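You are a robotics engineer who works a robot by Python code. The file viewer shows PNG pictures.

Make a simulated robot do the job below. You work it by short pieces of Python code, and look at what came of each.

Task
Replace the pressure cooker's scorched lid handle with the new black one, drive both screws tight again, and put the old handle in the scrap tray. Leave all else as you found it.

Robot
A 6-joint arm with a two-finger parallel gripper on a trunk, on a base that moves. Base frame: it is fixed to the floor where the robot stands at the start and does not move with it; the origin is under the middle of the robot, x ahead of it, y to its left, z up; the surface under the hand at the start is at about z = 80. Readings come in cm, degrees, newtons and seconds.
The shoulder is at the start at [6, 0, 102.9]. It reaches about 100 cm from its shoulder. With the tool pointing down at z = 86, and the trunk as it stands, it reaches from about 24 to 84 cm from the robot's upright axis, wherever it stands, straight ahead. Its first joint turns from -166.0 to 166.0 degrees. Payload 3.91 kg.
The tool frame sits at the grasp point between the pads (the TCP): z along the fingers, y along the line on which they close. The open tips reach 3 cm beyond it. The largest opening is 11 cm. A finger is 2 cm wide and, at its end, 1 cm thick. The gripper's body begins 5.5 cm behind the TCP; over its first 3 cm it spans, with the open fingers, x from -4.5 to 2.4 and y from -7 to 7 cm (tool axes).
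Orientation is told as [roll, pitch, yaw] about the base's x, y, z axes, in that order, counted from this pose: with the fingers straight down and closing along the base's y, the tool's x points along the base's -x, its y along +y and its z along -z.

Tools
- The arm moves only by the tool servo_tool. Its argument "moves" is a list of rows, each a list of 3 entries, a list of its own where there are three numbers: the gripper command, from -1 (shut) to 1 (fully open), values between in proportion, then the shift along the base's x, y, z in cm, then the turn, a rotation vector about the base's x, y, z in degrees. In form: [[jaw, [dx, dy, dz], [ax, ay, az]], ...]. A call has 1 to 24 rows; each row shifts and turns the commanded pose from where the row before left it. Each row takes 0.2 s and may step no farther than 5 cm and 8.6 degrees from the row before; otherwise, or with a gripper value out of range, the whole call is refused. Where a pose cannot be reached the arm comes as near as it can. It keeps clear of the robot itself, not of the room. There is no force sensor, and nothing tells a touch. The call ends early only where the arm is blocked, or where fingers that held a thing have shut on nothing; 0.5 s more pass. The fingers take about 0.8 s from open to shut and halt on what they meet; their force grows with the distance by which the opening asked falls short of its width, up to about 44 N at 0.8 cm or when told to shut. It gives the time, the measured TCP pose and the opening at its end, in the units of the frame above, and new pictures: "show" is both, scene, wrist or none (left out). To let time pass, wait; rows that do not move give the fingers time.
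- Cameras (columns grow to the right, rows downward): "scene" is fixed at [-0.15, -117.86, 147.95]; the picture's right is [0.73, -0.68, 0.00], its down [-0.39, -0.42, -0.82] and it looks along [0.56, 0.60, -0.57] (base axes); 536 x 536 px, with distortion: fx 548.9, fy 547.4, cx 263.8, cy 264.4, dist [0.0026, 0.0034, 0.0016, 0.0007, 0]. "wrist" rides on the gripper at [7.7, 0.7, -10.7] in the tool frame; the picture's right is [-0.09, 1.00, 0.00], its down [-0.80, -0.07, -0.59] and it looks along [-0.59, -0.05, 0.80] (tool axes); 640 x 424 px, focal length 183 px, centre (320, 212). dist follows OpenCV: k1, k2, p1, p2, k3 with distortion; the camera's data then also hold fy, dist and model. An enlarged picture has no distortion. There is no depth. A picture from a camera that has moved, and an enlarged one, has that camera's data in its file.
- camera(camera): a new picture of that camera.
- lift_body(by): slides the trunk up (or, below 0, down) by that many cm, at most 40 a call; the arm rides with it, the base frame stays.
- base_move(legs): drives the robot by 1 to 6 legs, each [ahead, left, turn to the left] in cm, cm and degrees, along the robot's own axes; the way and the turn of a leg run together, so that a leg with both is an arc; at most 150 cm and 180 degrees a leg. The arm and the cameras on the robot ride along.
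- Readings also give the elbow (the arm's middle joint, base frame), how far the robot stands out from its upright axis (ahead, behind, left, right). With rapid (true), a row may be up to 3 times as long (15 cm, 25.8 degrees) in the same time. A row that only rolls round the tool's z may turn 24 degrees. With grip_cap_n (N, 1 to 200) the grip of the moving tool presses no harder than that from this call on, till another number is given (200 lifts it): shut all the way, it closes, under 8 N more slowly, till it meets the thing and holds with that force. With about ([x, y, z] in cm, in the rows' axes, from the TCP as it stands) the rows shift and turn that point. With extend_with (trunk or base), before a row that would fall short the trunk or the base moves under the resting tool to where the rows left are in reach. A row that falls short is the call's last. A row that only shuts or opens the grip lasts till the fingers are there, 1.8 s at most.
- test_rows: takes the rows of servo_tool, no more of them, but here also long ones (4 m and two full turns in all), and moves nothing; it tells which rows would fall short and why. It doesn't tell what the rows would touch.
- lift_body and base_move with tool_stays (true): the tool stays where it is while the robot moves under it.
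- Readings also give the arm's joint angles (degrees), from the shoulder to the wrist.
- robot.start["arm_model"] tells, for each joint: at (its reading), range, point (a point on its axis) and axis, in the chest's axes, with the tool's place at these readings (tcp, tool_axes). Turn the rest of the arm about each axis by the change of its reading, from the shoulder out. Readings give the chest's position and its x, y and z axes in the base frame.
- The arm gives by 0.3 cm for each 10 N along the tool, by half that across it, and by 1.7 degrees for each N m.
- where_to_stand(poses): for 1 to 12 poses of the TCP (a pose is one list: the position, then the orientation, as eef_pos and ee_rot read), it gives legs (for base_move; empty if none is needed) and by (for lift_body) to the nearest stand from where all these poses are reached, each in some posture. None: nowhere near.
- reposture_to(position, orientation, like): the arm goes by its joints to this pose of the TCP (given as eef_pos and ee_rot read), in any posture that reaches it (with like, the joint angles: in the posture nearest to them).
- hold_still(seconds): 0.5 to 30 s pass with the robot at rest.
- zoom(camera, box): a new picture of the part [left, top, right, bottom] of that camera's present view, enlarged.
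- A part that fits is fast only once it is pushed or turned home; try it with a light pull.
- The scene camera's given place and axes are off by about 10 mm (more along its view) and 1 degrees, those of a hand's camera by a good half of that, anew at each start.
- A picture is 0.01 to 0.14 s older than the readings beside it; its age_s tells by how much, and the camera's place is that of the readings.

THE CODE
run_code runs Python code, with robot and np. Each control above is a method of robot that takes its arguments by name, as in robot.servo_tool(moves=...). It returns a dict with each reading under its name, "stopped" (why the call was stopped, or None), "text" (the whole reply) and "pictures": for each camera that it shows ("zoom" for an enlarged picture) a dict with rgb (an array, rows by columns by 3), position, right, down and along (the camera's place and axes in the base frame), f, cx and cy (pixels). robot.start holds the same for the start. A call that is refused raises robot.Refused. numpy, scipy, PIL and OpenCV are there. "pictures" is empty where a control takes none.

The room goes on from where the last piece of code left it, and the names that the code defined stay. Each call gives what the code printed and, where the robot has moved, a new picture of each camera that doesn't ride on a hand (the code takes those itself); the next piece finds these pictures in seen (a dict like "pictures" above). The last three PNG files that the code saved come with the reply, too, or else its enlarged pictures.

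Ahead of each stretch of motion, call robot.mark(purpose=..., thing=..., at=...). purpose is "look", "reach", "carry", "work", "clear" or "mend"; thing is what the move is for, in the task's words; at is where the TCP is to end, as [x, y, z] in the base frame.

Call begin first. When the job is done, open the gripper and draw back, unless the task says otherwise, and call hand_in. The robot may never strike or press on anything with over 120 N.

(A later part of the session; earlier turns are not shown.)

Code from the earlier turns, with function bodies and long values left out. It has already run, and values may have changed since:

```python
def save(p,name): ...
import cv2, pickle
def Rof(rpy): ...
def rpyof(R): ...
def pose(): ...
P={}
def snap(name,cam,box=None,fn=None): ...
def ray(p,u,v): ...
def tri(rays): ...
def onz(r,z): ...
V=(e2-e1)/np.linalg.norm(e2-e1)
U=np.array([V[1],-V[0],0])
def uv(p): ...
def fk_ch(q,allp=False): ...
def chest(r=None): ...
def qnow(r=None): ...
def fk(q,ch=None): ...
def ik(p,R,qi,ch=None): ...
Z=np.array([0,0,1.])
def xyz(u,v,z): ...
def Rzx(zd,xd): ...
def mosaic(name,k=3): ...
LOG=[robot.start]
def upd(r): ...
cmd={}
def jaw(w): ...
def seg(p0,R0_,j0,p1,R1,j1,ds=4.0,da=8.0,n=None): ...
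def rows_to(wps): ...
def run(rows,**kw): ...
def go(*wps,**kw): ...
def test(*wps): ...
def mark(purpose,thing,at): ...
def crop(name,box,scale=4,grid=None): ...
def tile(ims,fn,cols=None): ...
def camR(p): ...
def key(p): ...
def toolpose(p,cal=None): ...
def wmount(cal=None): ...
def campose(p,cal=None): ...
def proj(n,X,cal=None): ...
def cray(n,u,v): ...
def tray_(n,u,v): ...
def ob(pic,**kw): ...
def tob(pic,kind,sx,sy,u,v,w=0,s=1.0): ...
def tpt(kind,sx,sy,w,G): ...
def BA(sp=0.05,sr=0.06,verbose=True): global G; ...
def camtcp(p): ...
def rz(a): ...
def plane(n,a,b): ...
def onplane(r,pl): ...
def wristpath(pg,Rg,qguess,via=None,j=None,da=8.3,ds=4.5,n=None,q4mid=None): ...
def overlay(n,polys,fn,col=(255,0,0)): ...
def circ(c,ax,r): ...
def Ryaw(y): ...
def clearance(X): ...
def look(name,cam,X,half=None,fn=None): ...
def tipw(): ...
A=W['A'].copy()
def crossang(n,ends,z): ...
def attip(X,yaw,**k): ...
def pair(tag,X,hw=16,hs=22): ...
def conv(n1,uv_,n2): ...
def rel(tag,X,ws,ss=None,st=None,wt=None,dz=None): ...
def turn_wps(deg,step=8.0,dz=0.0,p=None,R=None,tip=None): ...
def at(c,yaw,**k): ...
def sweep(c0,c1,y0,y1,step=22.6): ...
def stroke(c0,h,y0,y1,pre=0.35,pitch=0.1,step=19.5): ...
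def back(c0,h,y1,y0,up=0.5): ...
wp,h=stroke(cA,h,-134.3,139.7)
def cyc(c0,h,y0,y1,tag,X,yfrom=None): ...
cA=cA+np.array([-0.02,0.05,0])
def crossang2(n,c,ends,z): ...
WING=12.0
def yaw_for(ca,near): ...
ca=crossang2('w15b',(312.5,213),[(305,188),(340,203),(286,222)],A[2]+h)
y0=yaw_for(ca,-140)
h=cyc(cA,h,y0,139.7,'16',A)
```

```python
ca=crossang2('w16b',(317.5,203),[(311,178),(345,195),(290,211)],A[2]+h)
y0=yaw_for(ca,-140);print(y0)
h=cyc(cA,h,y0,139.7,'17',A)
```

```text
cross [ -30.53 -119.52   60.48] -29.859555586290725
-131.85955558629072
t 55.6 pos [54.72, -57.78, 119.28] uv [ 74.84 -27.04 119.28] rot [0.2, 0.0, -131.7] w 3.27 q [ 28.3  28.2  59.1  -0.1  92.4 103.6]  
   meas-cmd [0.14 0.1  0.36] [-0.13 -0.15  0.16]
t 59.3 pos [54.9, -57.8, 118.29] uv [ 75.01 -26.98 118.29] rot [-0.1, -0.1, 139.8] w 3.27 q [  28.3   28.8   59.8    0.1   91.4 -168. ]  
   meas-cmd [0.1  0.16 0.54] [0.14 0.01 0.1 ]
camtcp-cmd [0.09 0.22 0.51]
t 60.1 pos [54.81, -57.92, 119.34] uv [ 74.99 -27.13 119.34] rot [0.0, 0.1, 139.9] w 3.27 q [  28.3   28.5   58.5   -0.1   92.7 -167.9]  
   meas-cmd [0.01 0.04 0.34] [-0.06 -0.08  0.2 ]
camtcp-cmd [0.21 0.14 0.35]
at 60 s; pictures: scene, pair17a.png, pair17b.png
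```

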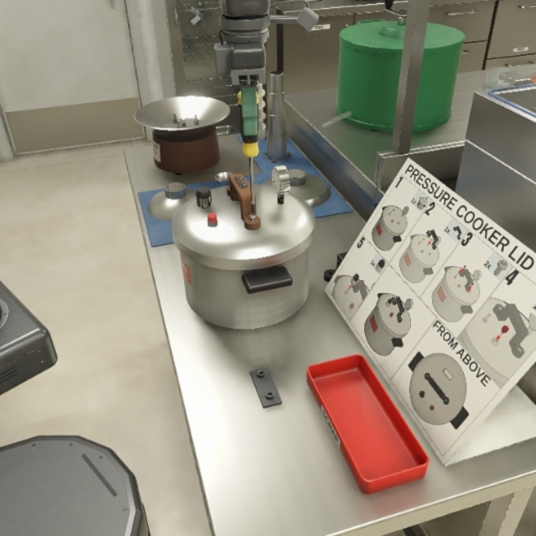

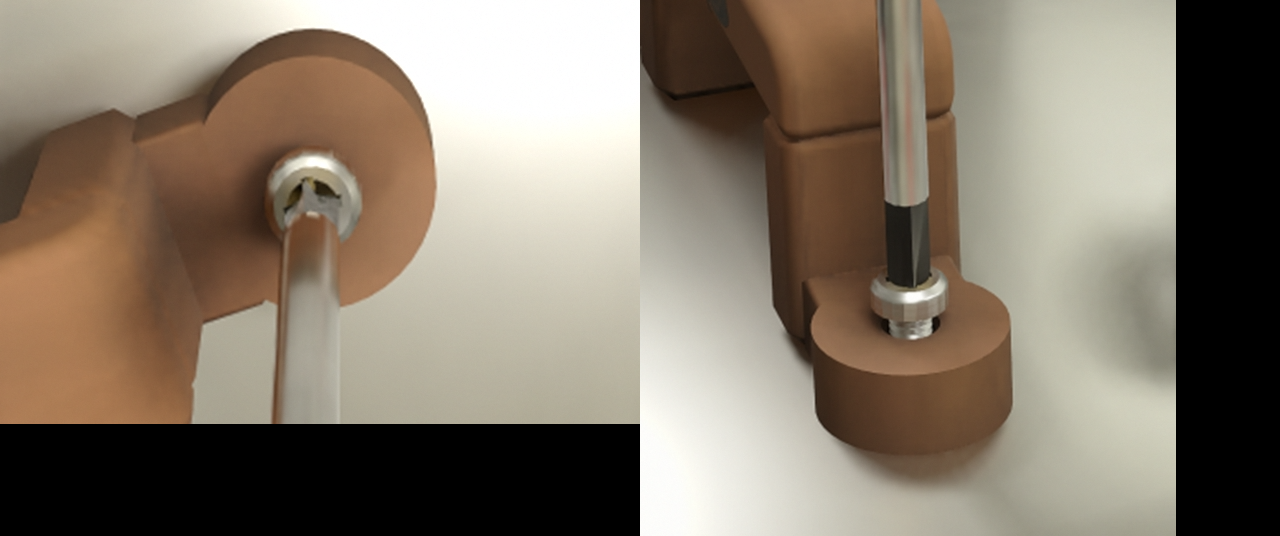

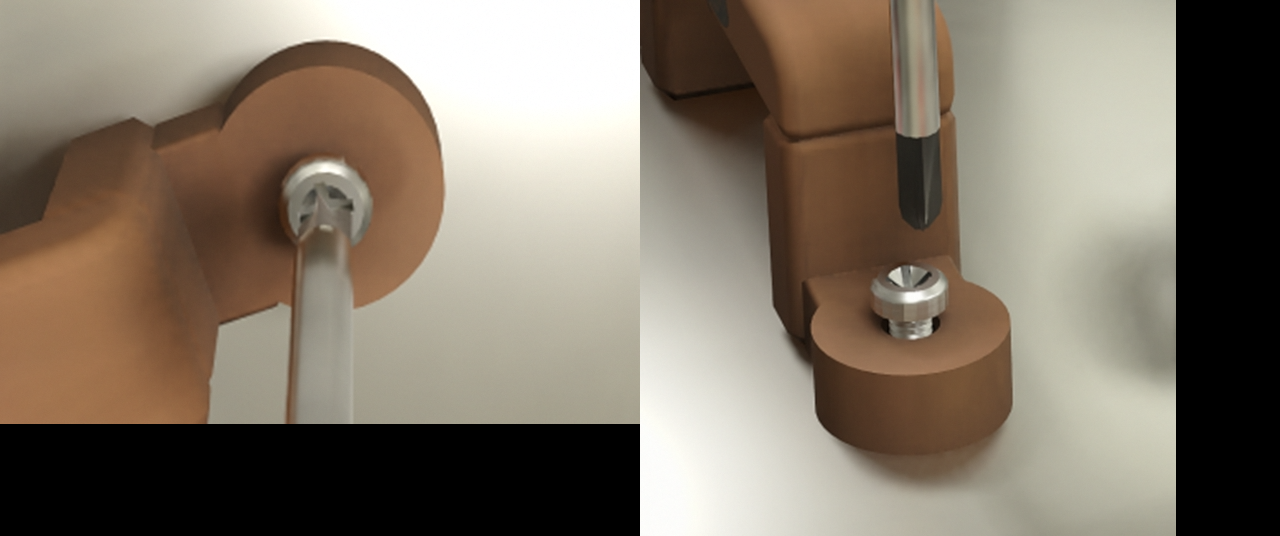

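```python
def gray(n): return cv2.cvtColor(np.asarray(P[n]['rgb']).astype(np.uint8),cv2.COLOR_RGB2GRAY).astype(np.float32)
def shift(n0,box,n1,m=60):
    a=np.asarray(P[n0]['rgb']).astype(np.float32)[box[1]:box[3],box[0]:box[2]];b=np.asarray(P[n1]['rgb']).astype(np.float32)[box[1]-m:box[3]+m,box[0]-m:box[2]+m]
    r=cv2.matchTemplate(b,a,cv2.TM_CCOEFF_NORMED);y,x=np.unravel_index(r.argmax(),r.shape)
    f=lambda a,b,c:(a-c)/(2*(a-2*b+c))
    return np.array([x+f(*r[y,x-1:x+2])-m,y+f(*r[y-1:y+2,x])-m,r.max()])
h=cyc(cA,h,-132.3,139.7,'18',A)
for n in('s8','s12','s14','s15b','s16b','s17b','s18b'):print(n,shift('s17b',(232,268,308,312),n))
```

```text
t 63.0 pos [54.72, -57.61, 119.47] uv [ 74.77 -26.89 119.47] rot [0.1, -0.2, -131.8] w 3.27 q [ 28.2  28.3  58.9  -0.1  92.6 103.8]  
   meas-cmd [0.13 0.27 0.47] [-0.22  0.06  0.5 ]
t 66.8 pos [54.75, -57.87, 118.39] uv [ 74.91 -27.11 118.39] rot [0.0, -0.2, 139.9] w 3.27 q [  28.3   28.9   59.6    0.    91.7 -168.1]  
   meas-cmd [-0.05  0.09  0.56] [0.13 0.15 0.2 ]
camtcp-cmd [0.13 0.3  0.49]
t 67.5 pos [54.92, -57.84, 119.51] uv [ 75.05 -27.   119.51] rot [0.1, 0.2, 140.0] w 3.27 q [  28.2   28.6   58.4   -0.2   92.9 -167.9]  
   meas-cmd [0.12 0.12 0.43] [-0.21 -0.09  0.3 ]
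camtcp-cmd [0.21 0.17 0.31]
s8 [ 0.1  23.17  0.95]
s12 [ 1.05 18.59  0.95]
s14 [ 0.47 13.99  0.97]
s15b [-0.4   9.33  0.96]
s16b [-0.15  4.71  0.98]
s17b [-0.01  0.01  1.  ]
s18b [ 0.1  -4.68  0.98]
at 68 s; pictures: scene, pair18a.png, pair18b.png
```

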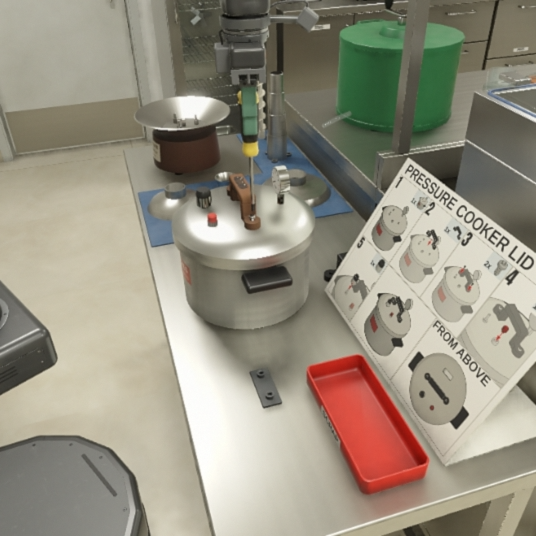

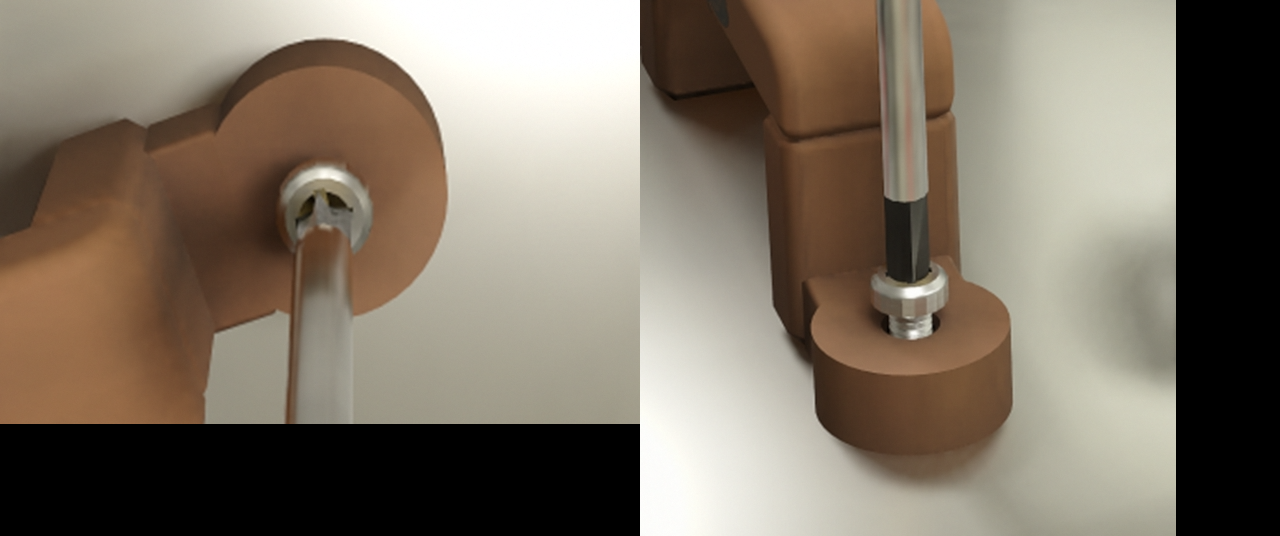

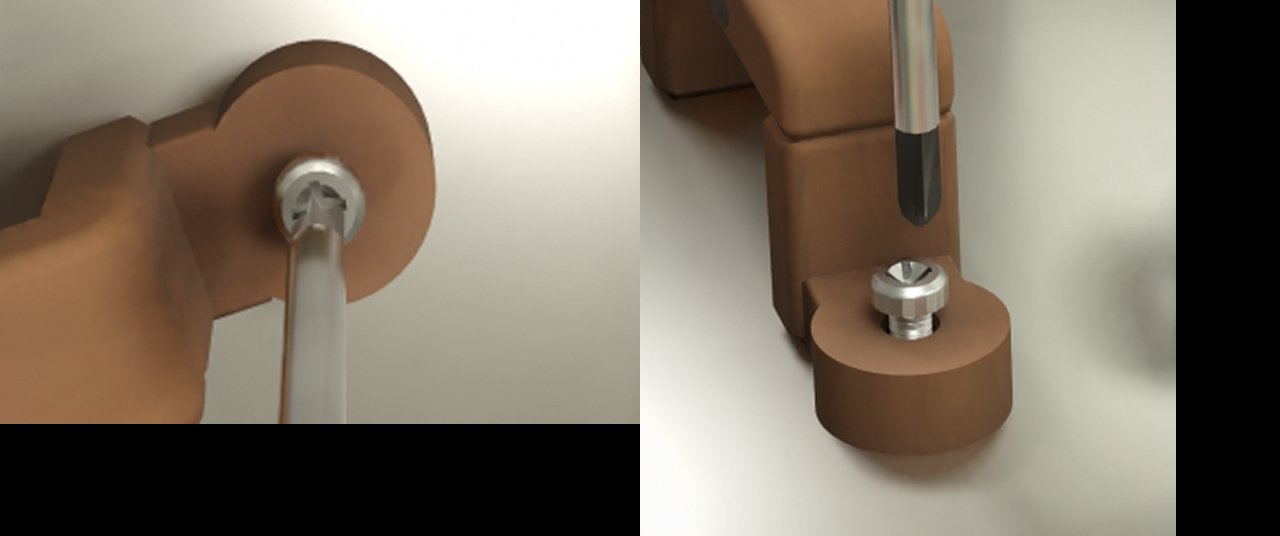

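```python
h=cyc(cA,h,-135.3,139.7,'19',A)
for n in('s18b','s19a','s19b'):print(n,shift('s17b',(232,268,308,312),n))
```

```text
t 70.4 pos [54.8, -57.8, 119.52] uv [ 74.92 -27.02 119.52] rot [0.0, 0.1, -135.2] w 3.27 q [ 28.3  28.5  58.4   0.1  93.2 107.1]  
   meas-cmd [0.21 0.07 0.44] [ 0.07 -0.07  0.1 ]
t 74.3 pos [54.8, -57.92, 118.36] uv [ 74.98 -27.13 118.36] rot [0.2, -0.3, 139.8] w 3.27 q [  28.2   28.9   59.5   -0.2   91.9 -167.8]  
   meas-cmd [-0.    0.04  0.46] [0.04 0.36 0.1 ]
camtcp-cmd [0.17 0.2  0.42]
t 75.2 pos [54.9, -57.99, 119.51] uv [ 75.1  -27.15 119.51] rot [0.2, -0.2, 139.7] w 3.27 q [  28.2   28.8   57.8   -0.1   93.6 -167.8]  
   meas-cmd [ 0.1  -0.03  0.36] [-0.02  0.28  0.  ]
camtcp-cmd [0.11 0.05 0.37]
s18b [ 0.1  -4.68  0.98]
s19a [ 2.86 -7.69  0.66]
s19b [ 1.67 -7.65  0.97]
at 75 s; pictures: scene, pair19a.png, pair19b.png
```

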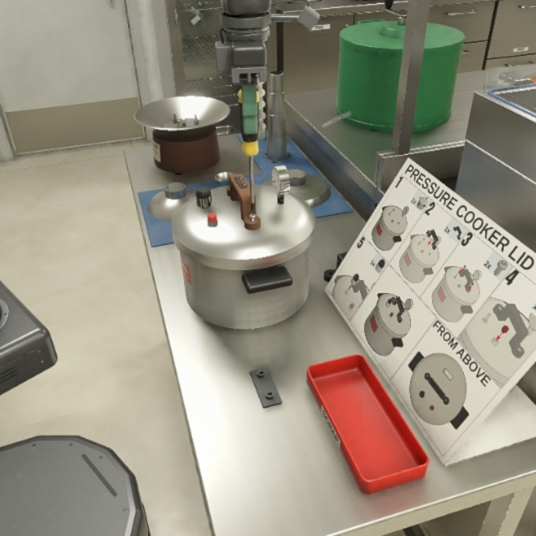

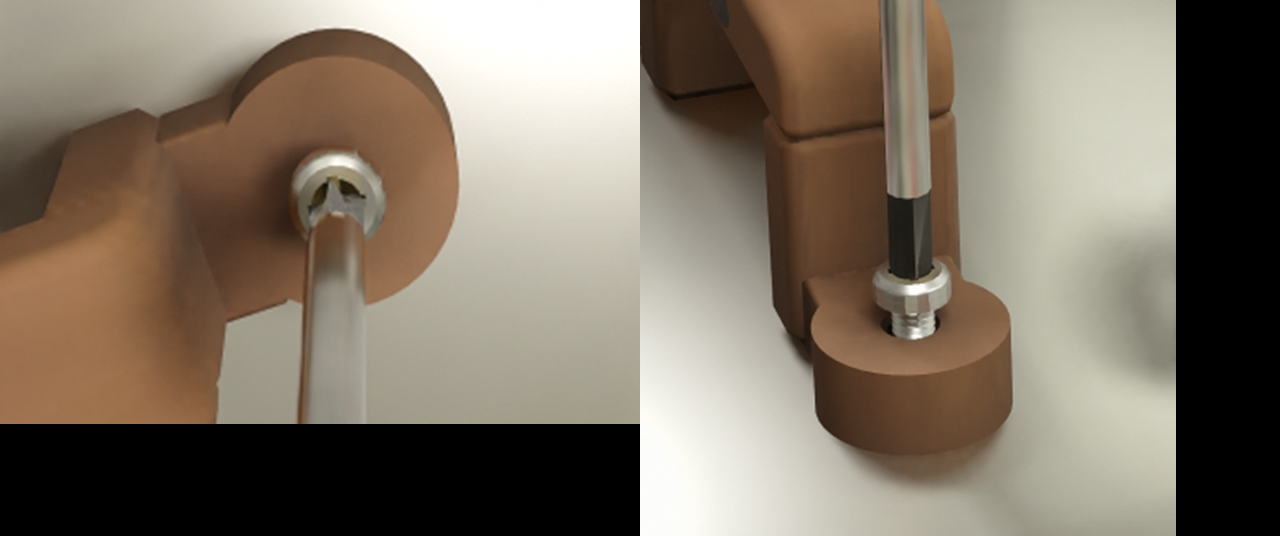

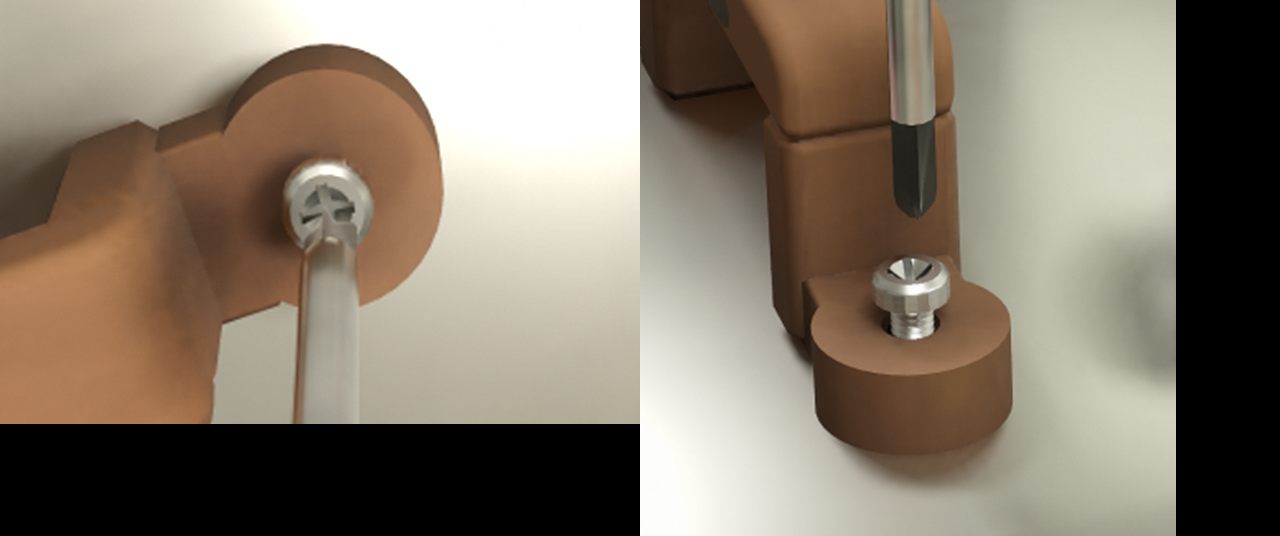

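```python
B=onz(cray('w0_lid',444,297),A[2]);print(B,uv(B),uv(onz(cray('w0_lid',131,239),A[2])),np.linalg.norm(B-A))
top=tri([cray('m7',644,50),cray('s0_h',236,150)]);print('handle top',uv(top[0]),top[1])
cB=cA+(B-A)
def path(cs,ys):  # waypoints of the tip with yaw
    return [at(c,y,n=1) for c,y in zip(cs,ys)]
cs=[cA+2.6*Z,cA+4.4*Z,cA+5.8*Z+0.5*V,cA+6.3*Z+2.3*V,cA+6.4*Z+4.3*V,cA+6.4*Z+6.3*V,cB+6.4*Z-4.3*V,cB+6.3*Z-2.3*V,cB+5.8*Z-0.5*V,cB+4.6*Z,cB+3.2*Z,cB+1.8*Z]
if top[0][2]<105.6:
    mark('carry','screwdriver',B+17.6*Z)
    go(*path(cs,np.linspace(139.7,-125,13)[1:]),rapid=True)
    pair('20',B+0.5*Z)
```

```text
[ 60.37 -46.62 100.68] [ 74.88 -14.53 100.68] [ 74.8  -27.12 100.68] 12.564193234712988
handle top [ 75.32 -21.16 103.92] [0.01, 0.01]
t 78.1 pos [60.34, -46.53, 120.43] uv [ 74.81 -14.47 120.43] rot [-0.1, 0.1, -124.7] w 3.27 q [ 14.4  27.7  57.9   0.1  94.4 110.4]  
   meas-cmd [0.11 0.14 0.51] [0.14 0.02 0.3 ]
camtcp-cmd [0.13 0.27 0.51]
at 78 s; pictures: scene, pair20.png
```

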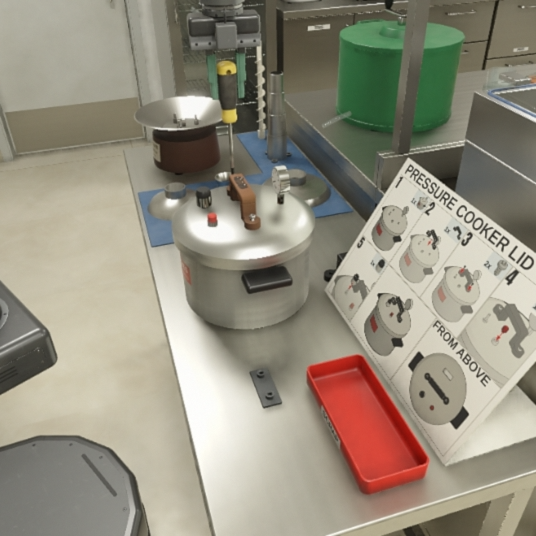

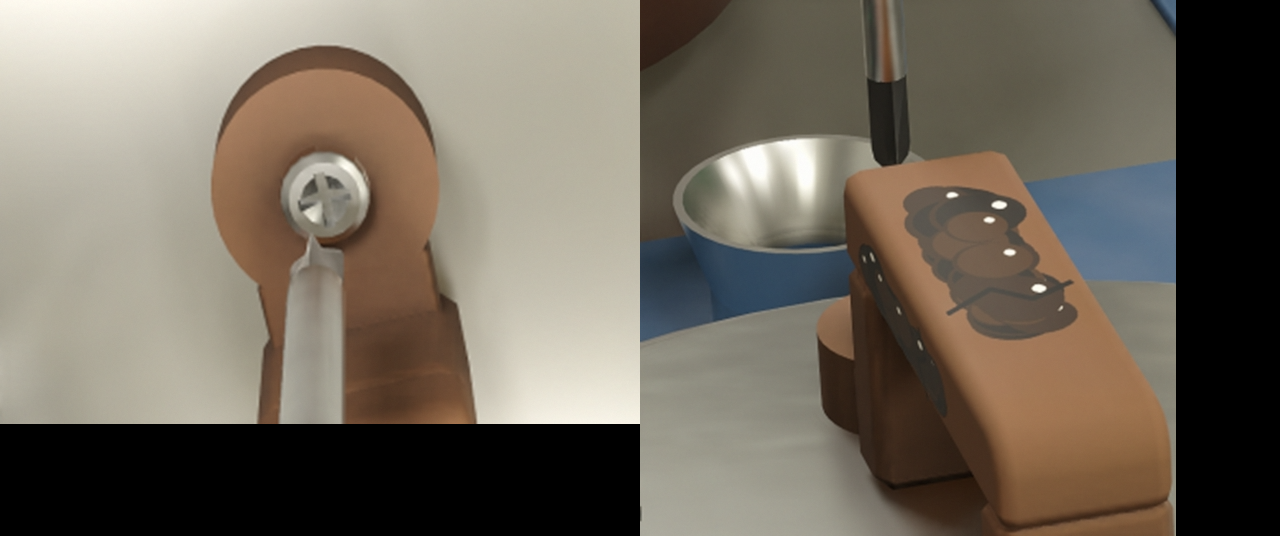

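```python
ob('w20',B=(325,199,1.5));ob('w0_lid',B=(444,297,1))
p=mosaic('m20');save(p,'m20.png')
ca=crossang2('w20',(325,199),[(320,173),(352,192),(330,226),(298,206)],B[2]);print(yaw_for(ca,-140))
d=rel('20',B,(325,199),dz=2.15);d=rel('20',B,(325,199),st=(251,168))
print(uv(onz(cray('w20',325,199),B[2])),uv(B))
```

```text
cross [  61.48  -25.69 -118.93  154.31] -27.20757613883583
-129.20757613883583
wt [324.81 249.93] tip-target [ 0.01 -0.01  2.15] res [ 0. -0.  0.]
wt [324.81 249.93] tip-target [0.   0.05 2.28] res [-3.66  0.01  4.93 -0.25]
[ 74.92 -14.52 100.68] [ 74.88 -14.53 100.68]
at 78 s; pictures: m20.png
```

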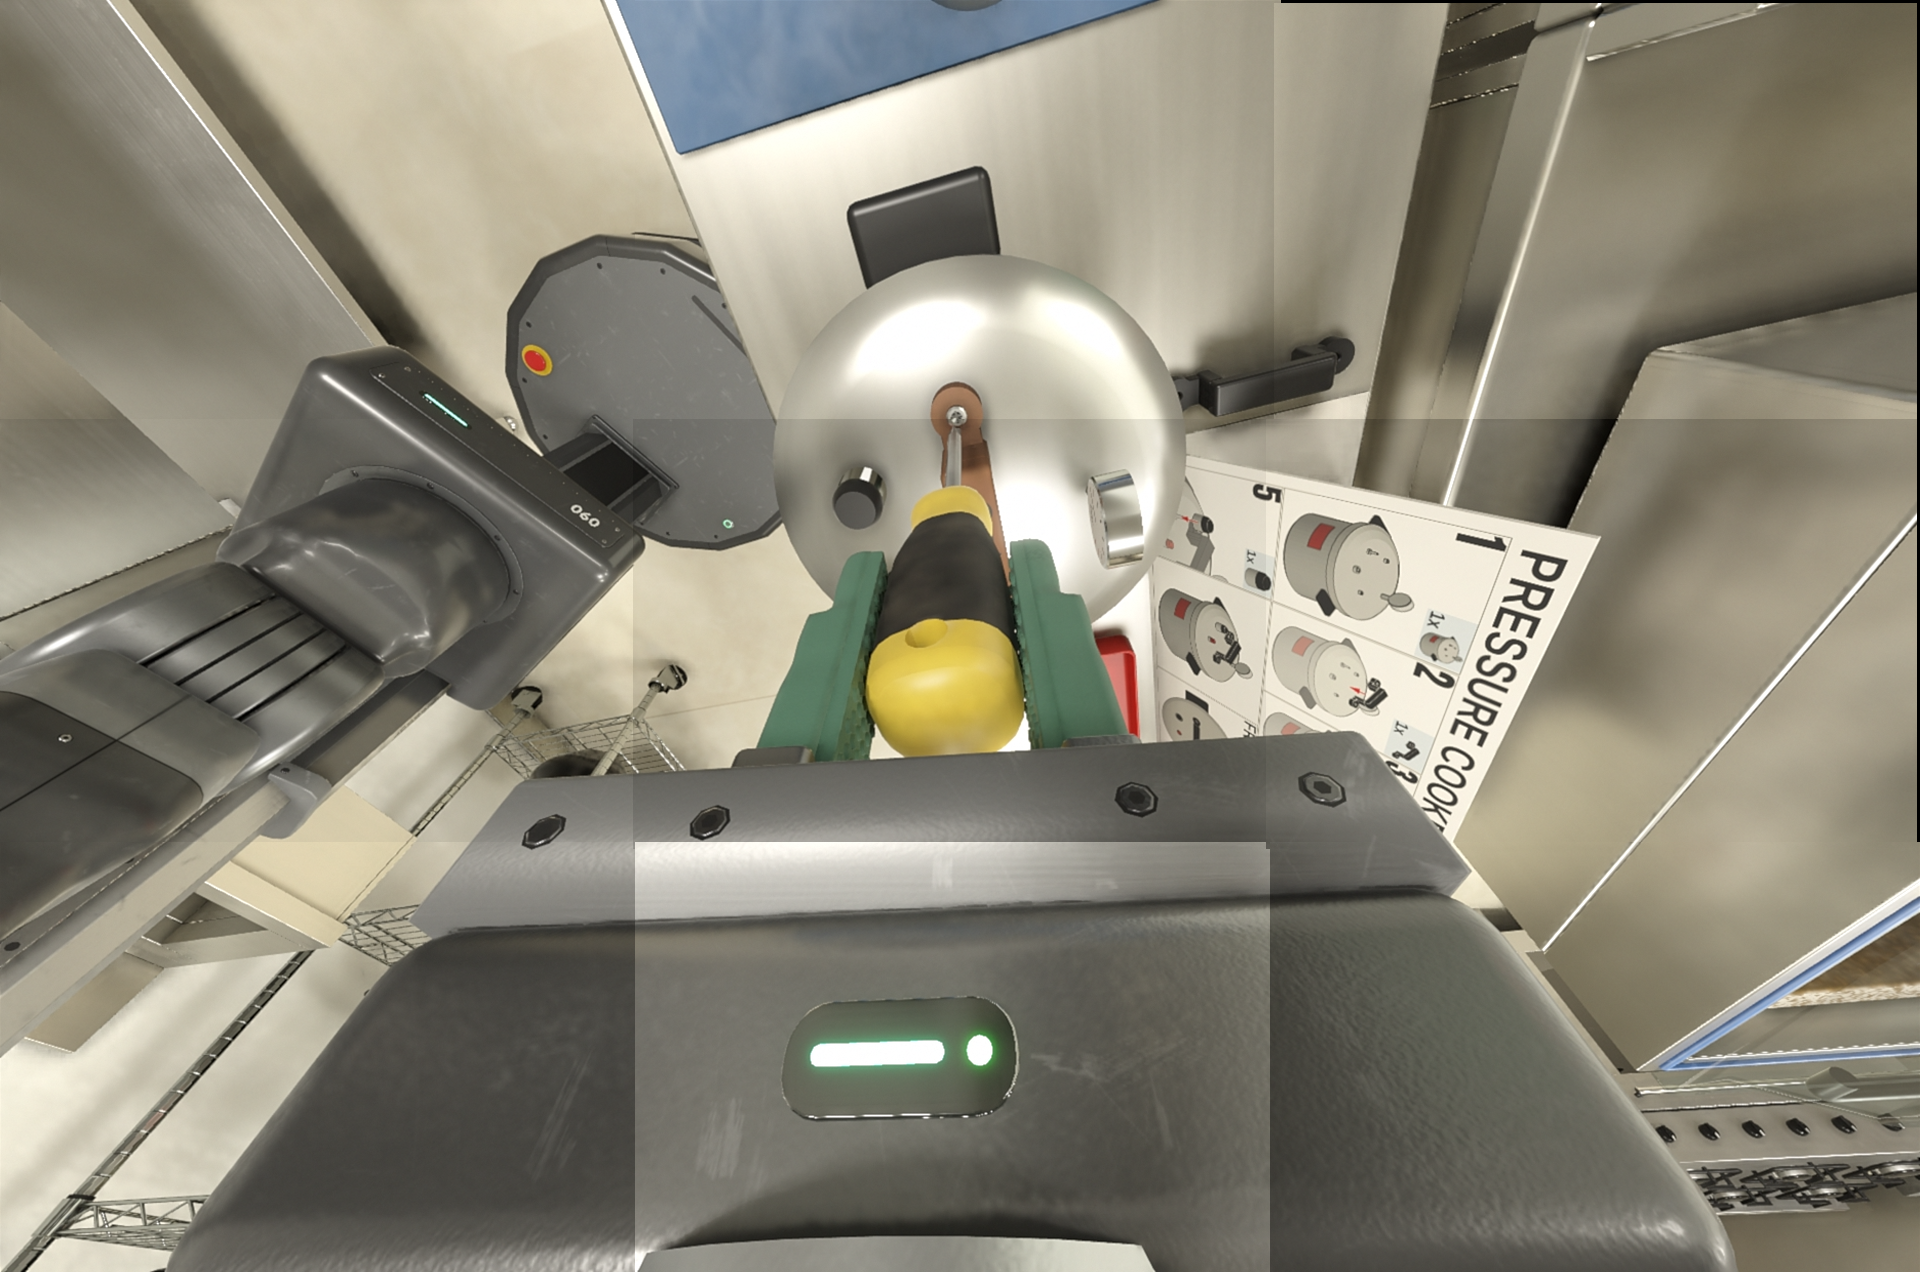

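```python
snap('w20n','wrist',[380,98,470,158])
TIPPIX=('w20',(318.5,252));TIP=onz(tray_('w20',318.5,252),17.55);print(TIP)
d=rel('20',B,(325,199),st=(251,168))
cB=cmd['p']+cmd['R']@TIP-d;print(cB-cA-(B-A),[l['chest position'][2] for l in LOG[-25:]])
mark('work','far screw',B+17.2*Z)
go(at(cB+0.3*Z,-129.2,n=2),at(cB-0.45*Z,-129.2,n=2))
pair('21',B+0.5*Z)
```

```text
[-0.08  0.08 17.55]
wt [318.5 252. ] tip-target [-0.05  0.06  2.29] res [-1.42  0.01  1.91 -0.1 ]
[-0.01 -0.03 -0.49] [102.95, 102.87, 102.87, 102.88, 102.95, 102.94, 102.91, 102.98, 102.97, 102.98, 102.98, 102.97, 102.98, 102.98, 102.97, 102.98, 102.98, 102.98, 102.98, 102.98, 102.98, 102.98, 102.98, 102.98, 102.98]
t 79.4 pos [60.38, -46.47, 117.98] uv [ 74.82 -14.39 117.98] rot [-0.2, 0.1, -128.8] w 3.27 q [ 14.6  28.3  61.2   0.2  90.6 114.5]  
   meas-cmd [0.1  0.26 0.8 ] [0.2  0.09 0.4 ]
camtcp-cmd [0.2  0.28 0.55]
at 79 s; pictures: scene, w20n.png, pair21.png
```

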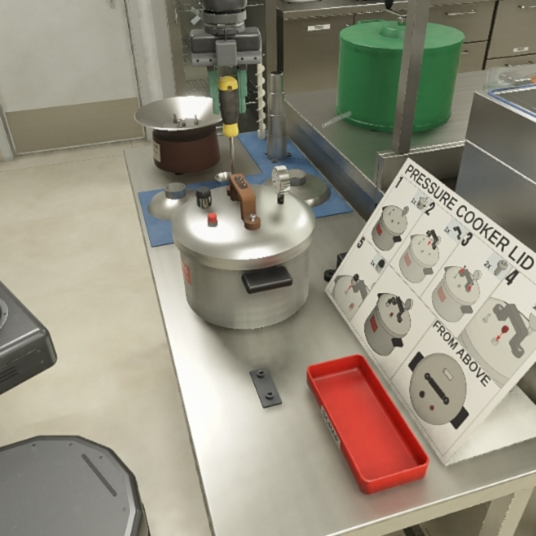

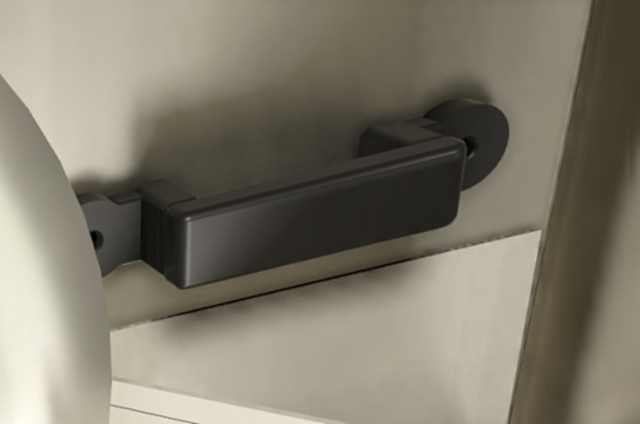

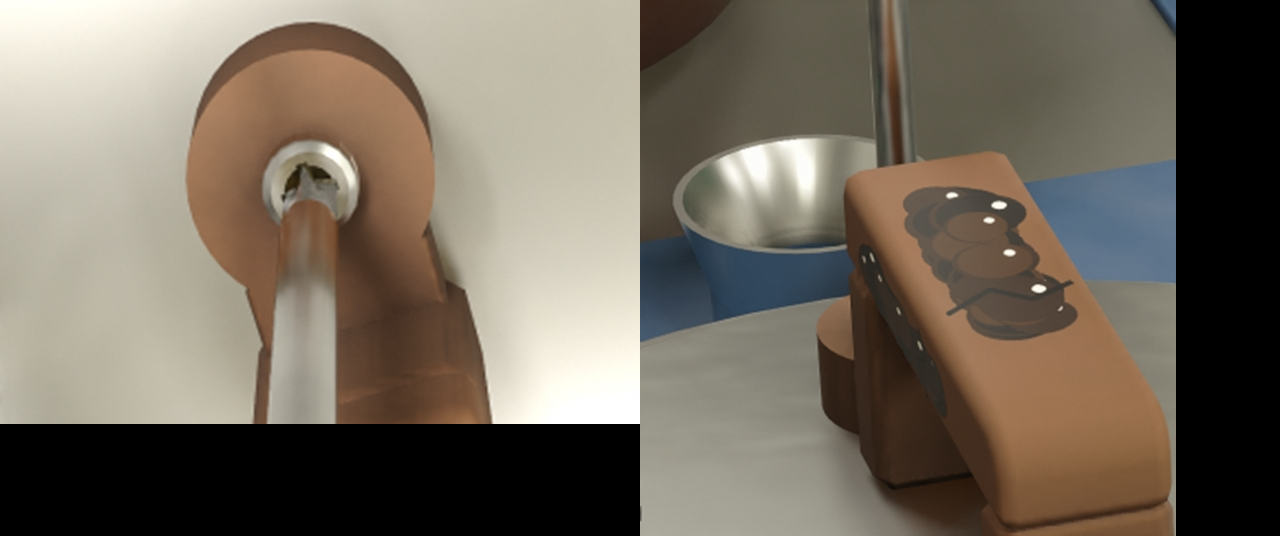

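```python
cs=cB-0.7*Z
go(at(cs,-129.2,n=1),*sweep(cs,cs,-129.2,-99.2,7.6),*sweep(cs,cs+0.08*Z,-99.2,152,19.5),dict(n=1),rapid=True);pair('22a',B+0.5*Z)
hB=0.078
go(at(cB+(hB+0.5)*Z,152,n=2));pair('22b',B+0.5*Z)
p=mosaic('m22');save(p,'m22.png')
```

```text
t 83.3 pos [60.52, -46.62, 117.96] uv [ 75.01 -14.47 117.96] rot [-0.2, -0.1, 151.8] w 3.27 q [  14.7   28.5   60.8    0.3   90.8 -166.4]  
   meas-cmd [0.11 0.18 0.95] [ 0.22 -0.01 -0.2 ]
camtcp-cmd [0.11 0.28 0.95]
t 84.2 pos [60.62, -46.68, 118.76] uv [ 75.13 -14.47 118.76] rot [-0.1, 0.2, 152.0] w 3.27 q [  14.6   28.3   60.     0.    91.4 -166.3]  
   meas-cmd [0.21 0.12 0.55] [-0.01 -0.22  0.  ]
camtcp-cmd [0.37 0.17 0.31]
at 84 s; pictures: scene, pair22a.png, pair22b.png, m22.png
```

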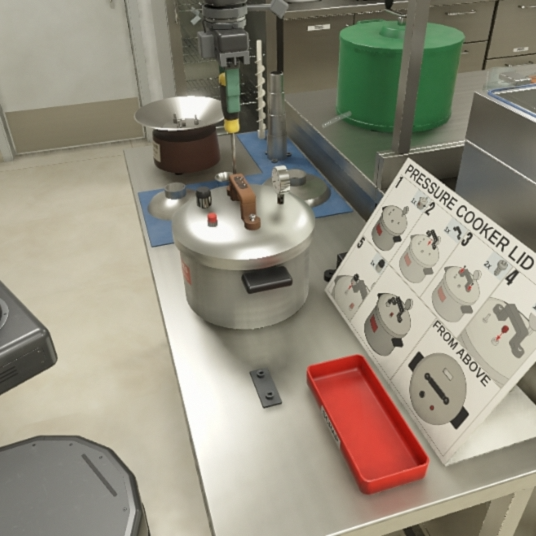

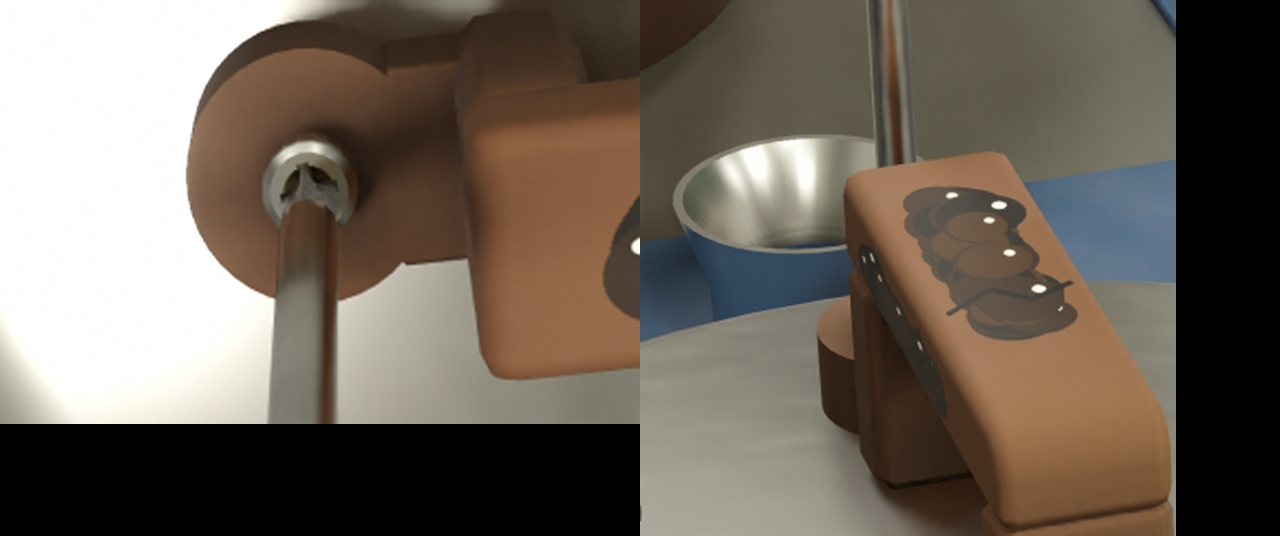

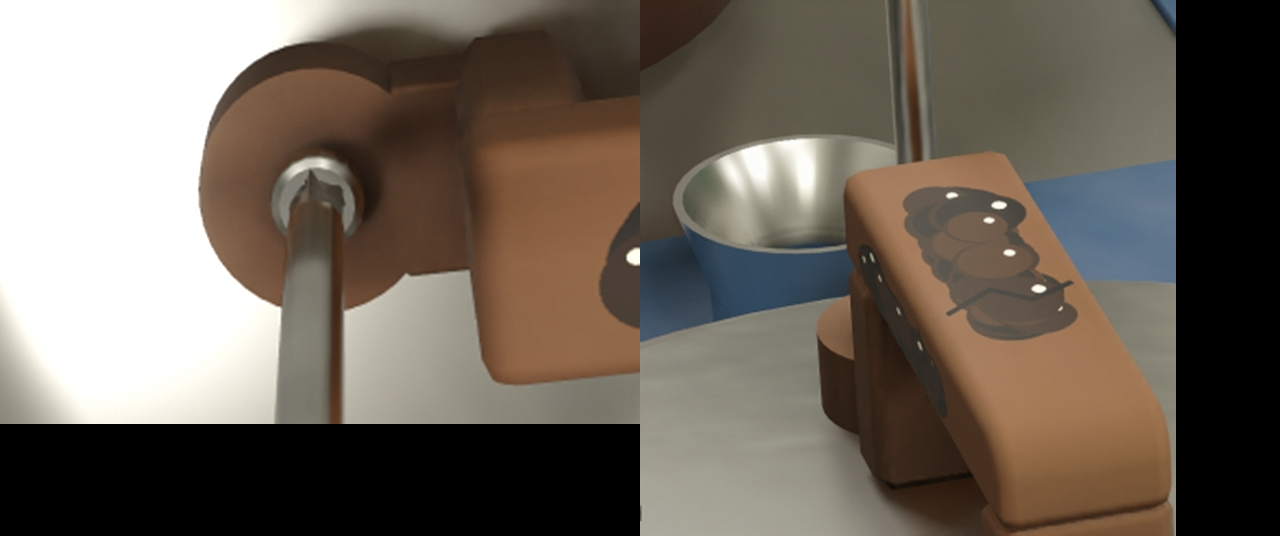

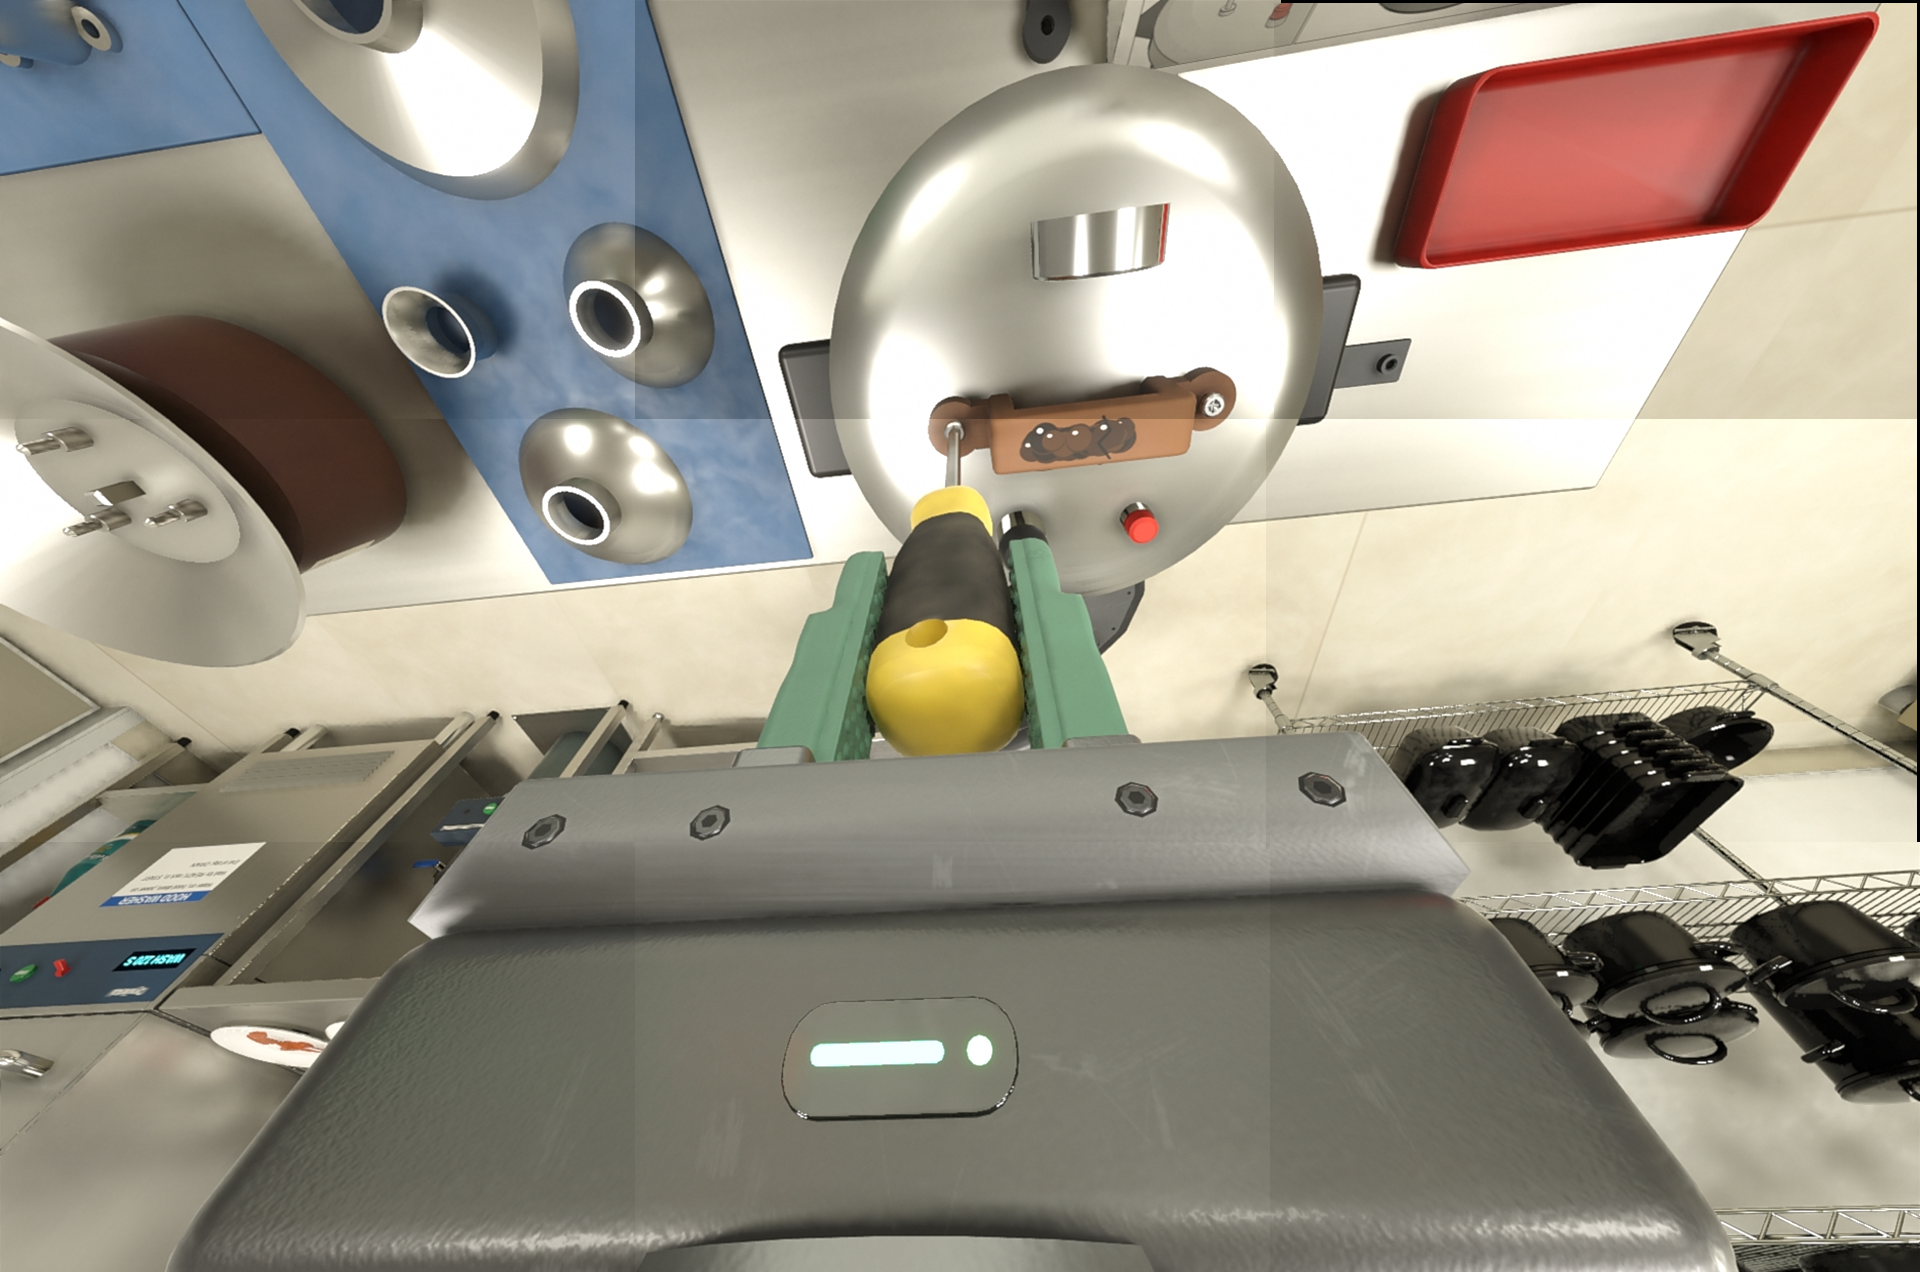

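```python
cB=cB-0.08*U
c=cB+(hB+0.55)*Z
go(*sweep(c,c,152,-122,23.5),rapid=True);pair('23',B+0.5*Z)
```

```text
t 87.0 pos [60.29, -46.44, 118.73] uv [ 74.73 -14.41 118.73] rot [0.3, 0.2, -121.8] w 3.27 q [ 14.5  27.9  60.5   0.   91.3 107.5]  
   meas-cmd [0.09 0.25 0.47] [ 0.01 -0.36  0.2 ]
camtcp-cmd [0.26 0.17 0.27]
at 87 s; pictures: scene, pair23.png
```

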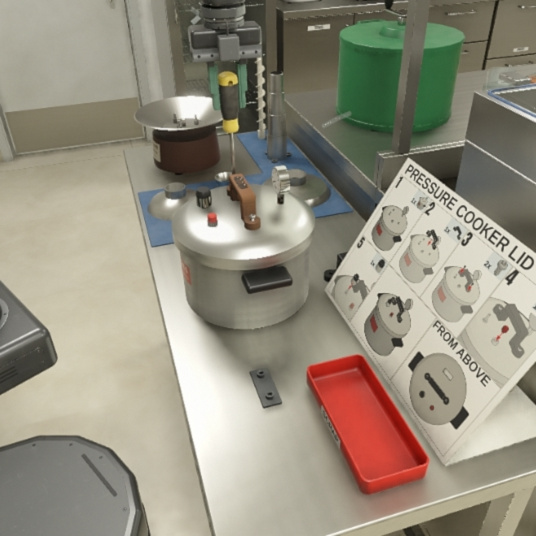

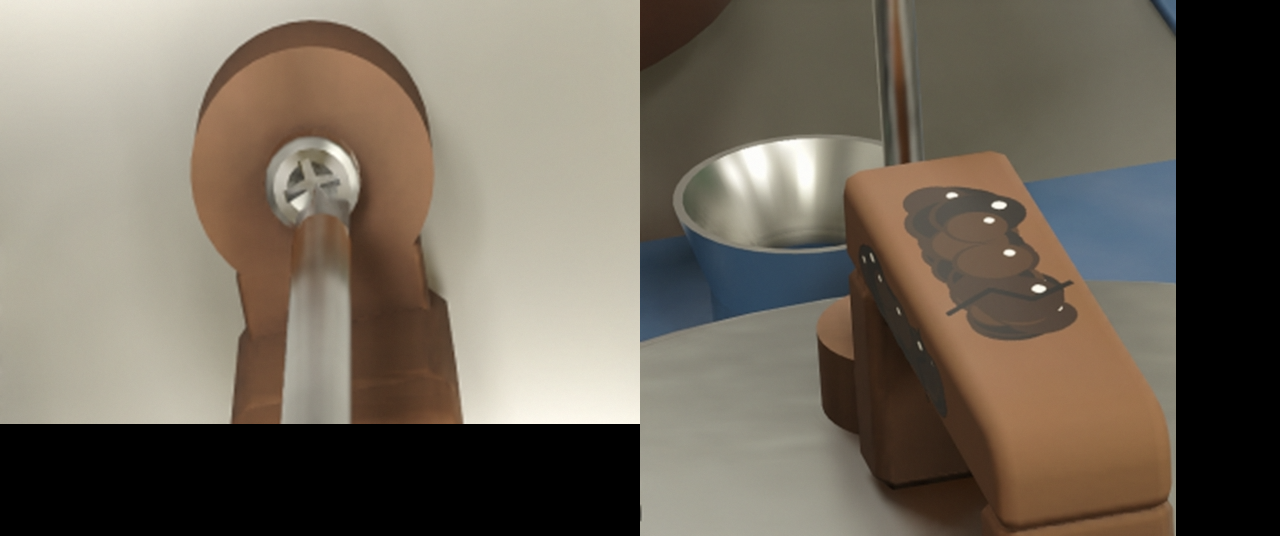

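```python
import os
def wl(tag,X,hw=16):
    look('w'+tag,'wrist',X,hw);os.remove('w'+tag+'.png');return 'w'+tag
d=rel('23',B+hB*Z,(313,186),dz=0.38)
cB=cB-0.6*np.array([d[0],d[1],0]);ims=[]
def cyc2(c0,h,y0,y1,tag,X,ynext=None,pre=0.15,up=0.6):
    wp,h=stroke(c0,h,y0,y1,step=20,pre=pre)
    go(*wp,rapid=True);ims.append(wl(tag+'a',X))
    if ynext is not None:
        go(*back(c0,h,y1,ynext,up=up),rapid=True);ims.append(wl(tag+'b',X))
    return h
for t in('24','25'): hB=cyc2(cB,hB,-122,152,t,B,-122)
tile(ims,'a.png',2)
```

```text
wt [325.1 199.6] tip-target [ 0.08 -0.12  0.38] res [ 0. -0.  0.]
t 90.7 pos [60.53, -46.55, 118.21] uv [ 74.99 -14.4  118.21] rot [0.1, 0.1, 151.9] w 3.27 q [  14.4   28.2   61.    -0.1   90.7 -166.1]  
   meas-cmd [0.24 0.14 0.98] [-0.14 -0.04 -0.1 ]
t 94.2 pos [60.34, -46.56, 118.98] uv [ 74.82 -14.49 118.98] rot [-0.2, -0.1, -121.5] w 3.27 q [ 14.4  28.   60.   -0.1  92.1 107.3]  
   meas-cmd [0.19 0.06 0.6 ] [0.02 0.22 0.5 ]
t 97.9 pos [60.45, -46.7, 118.24] uv [ 74.99 -14.57 118.24] rot [-0.1, -0.1, 152.0] w 3.27 q [  14.6   28.4   60.6    0.1   91.1 -166.4]  
   meas-cmd [ 0.16 -0.01  0.93] [ 0.14  0.04 -0.  ]
t 101.4 pos [60.4, -46.62, 118.98] uv [ 74.91 -14.52 118.98] rot [-0.2, 0.0, -121.6] w 3.27 q [ 14.5  28.1  59.6   0.   92.5 107.2]  
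   meas-cmd [0.25 0.   0.52] [0.11 0.17 0.4 ]
at 101 s; pictures: scene, a.png
```

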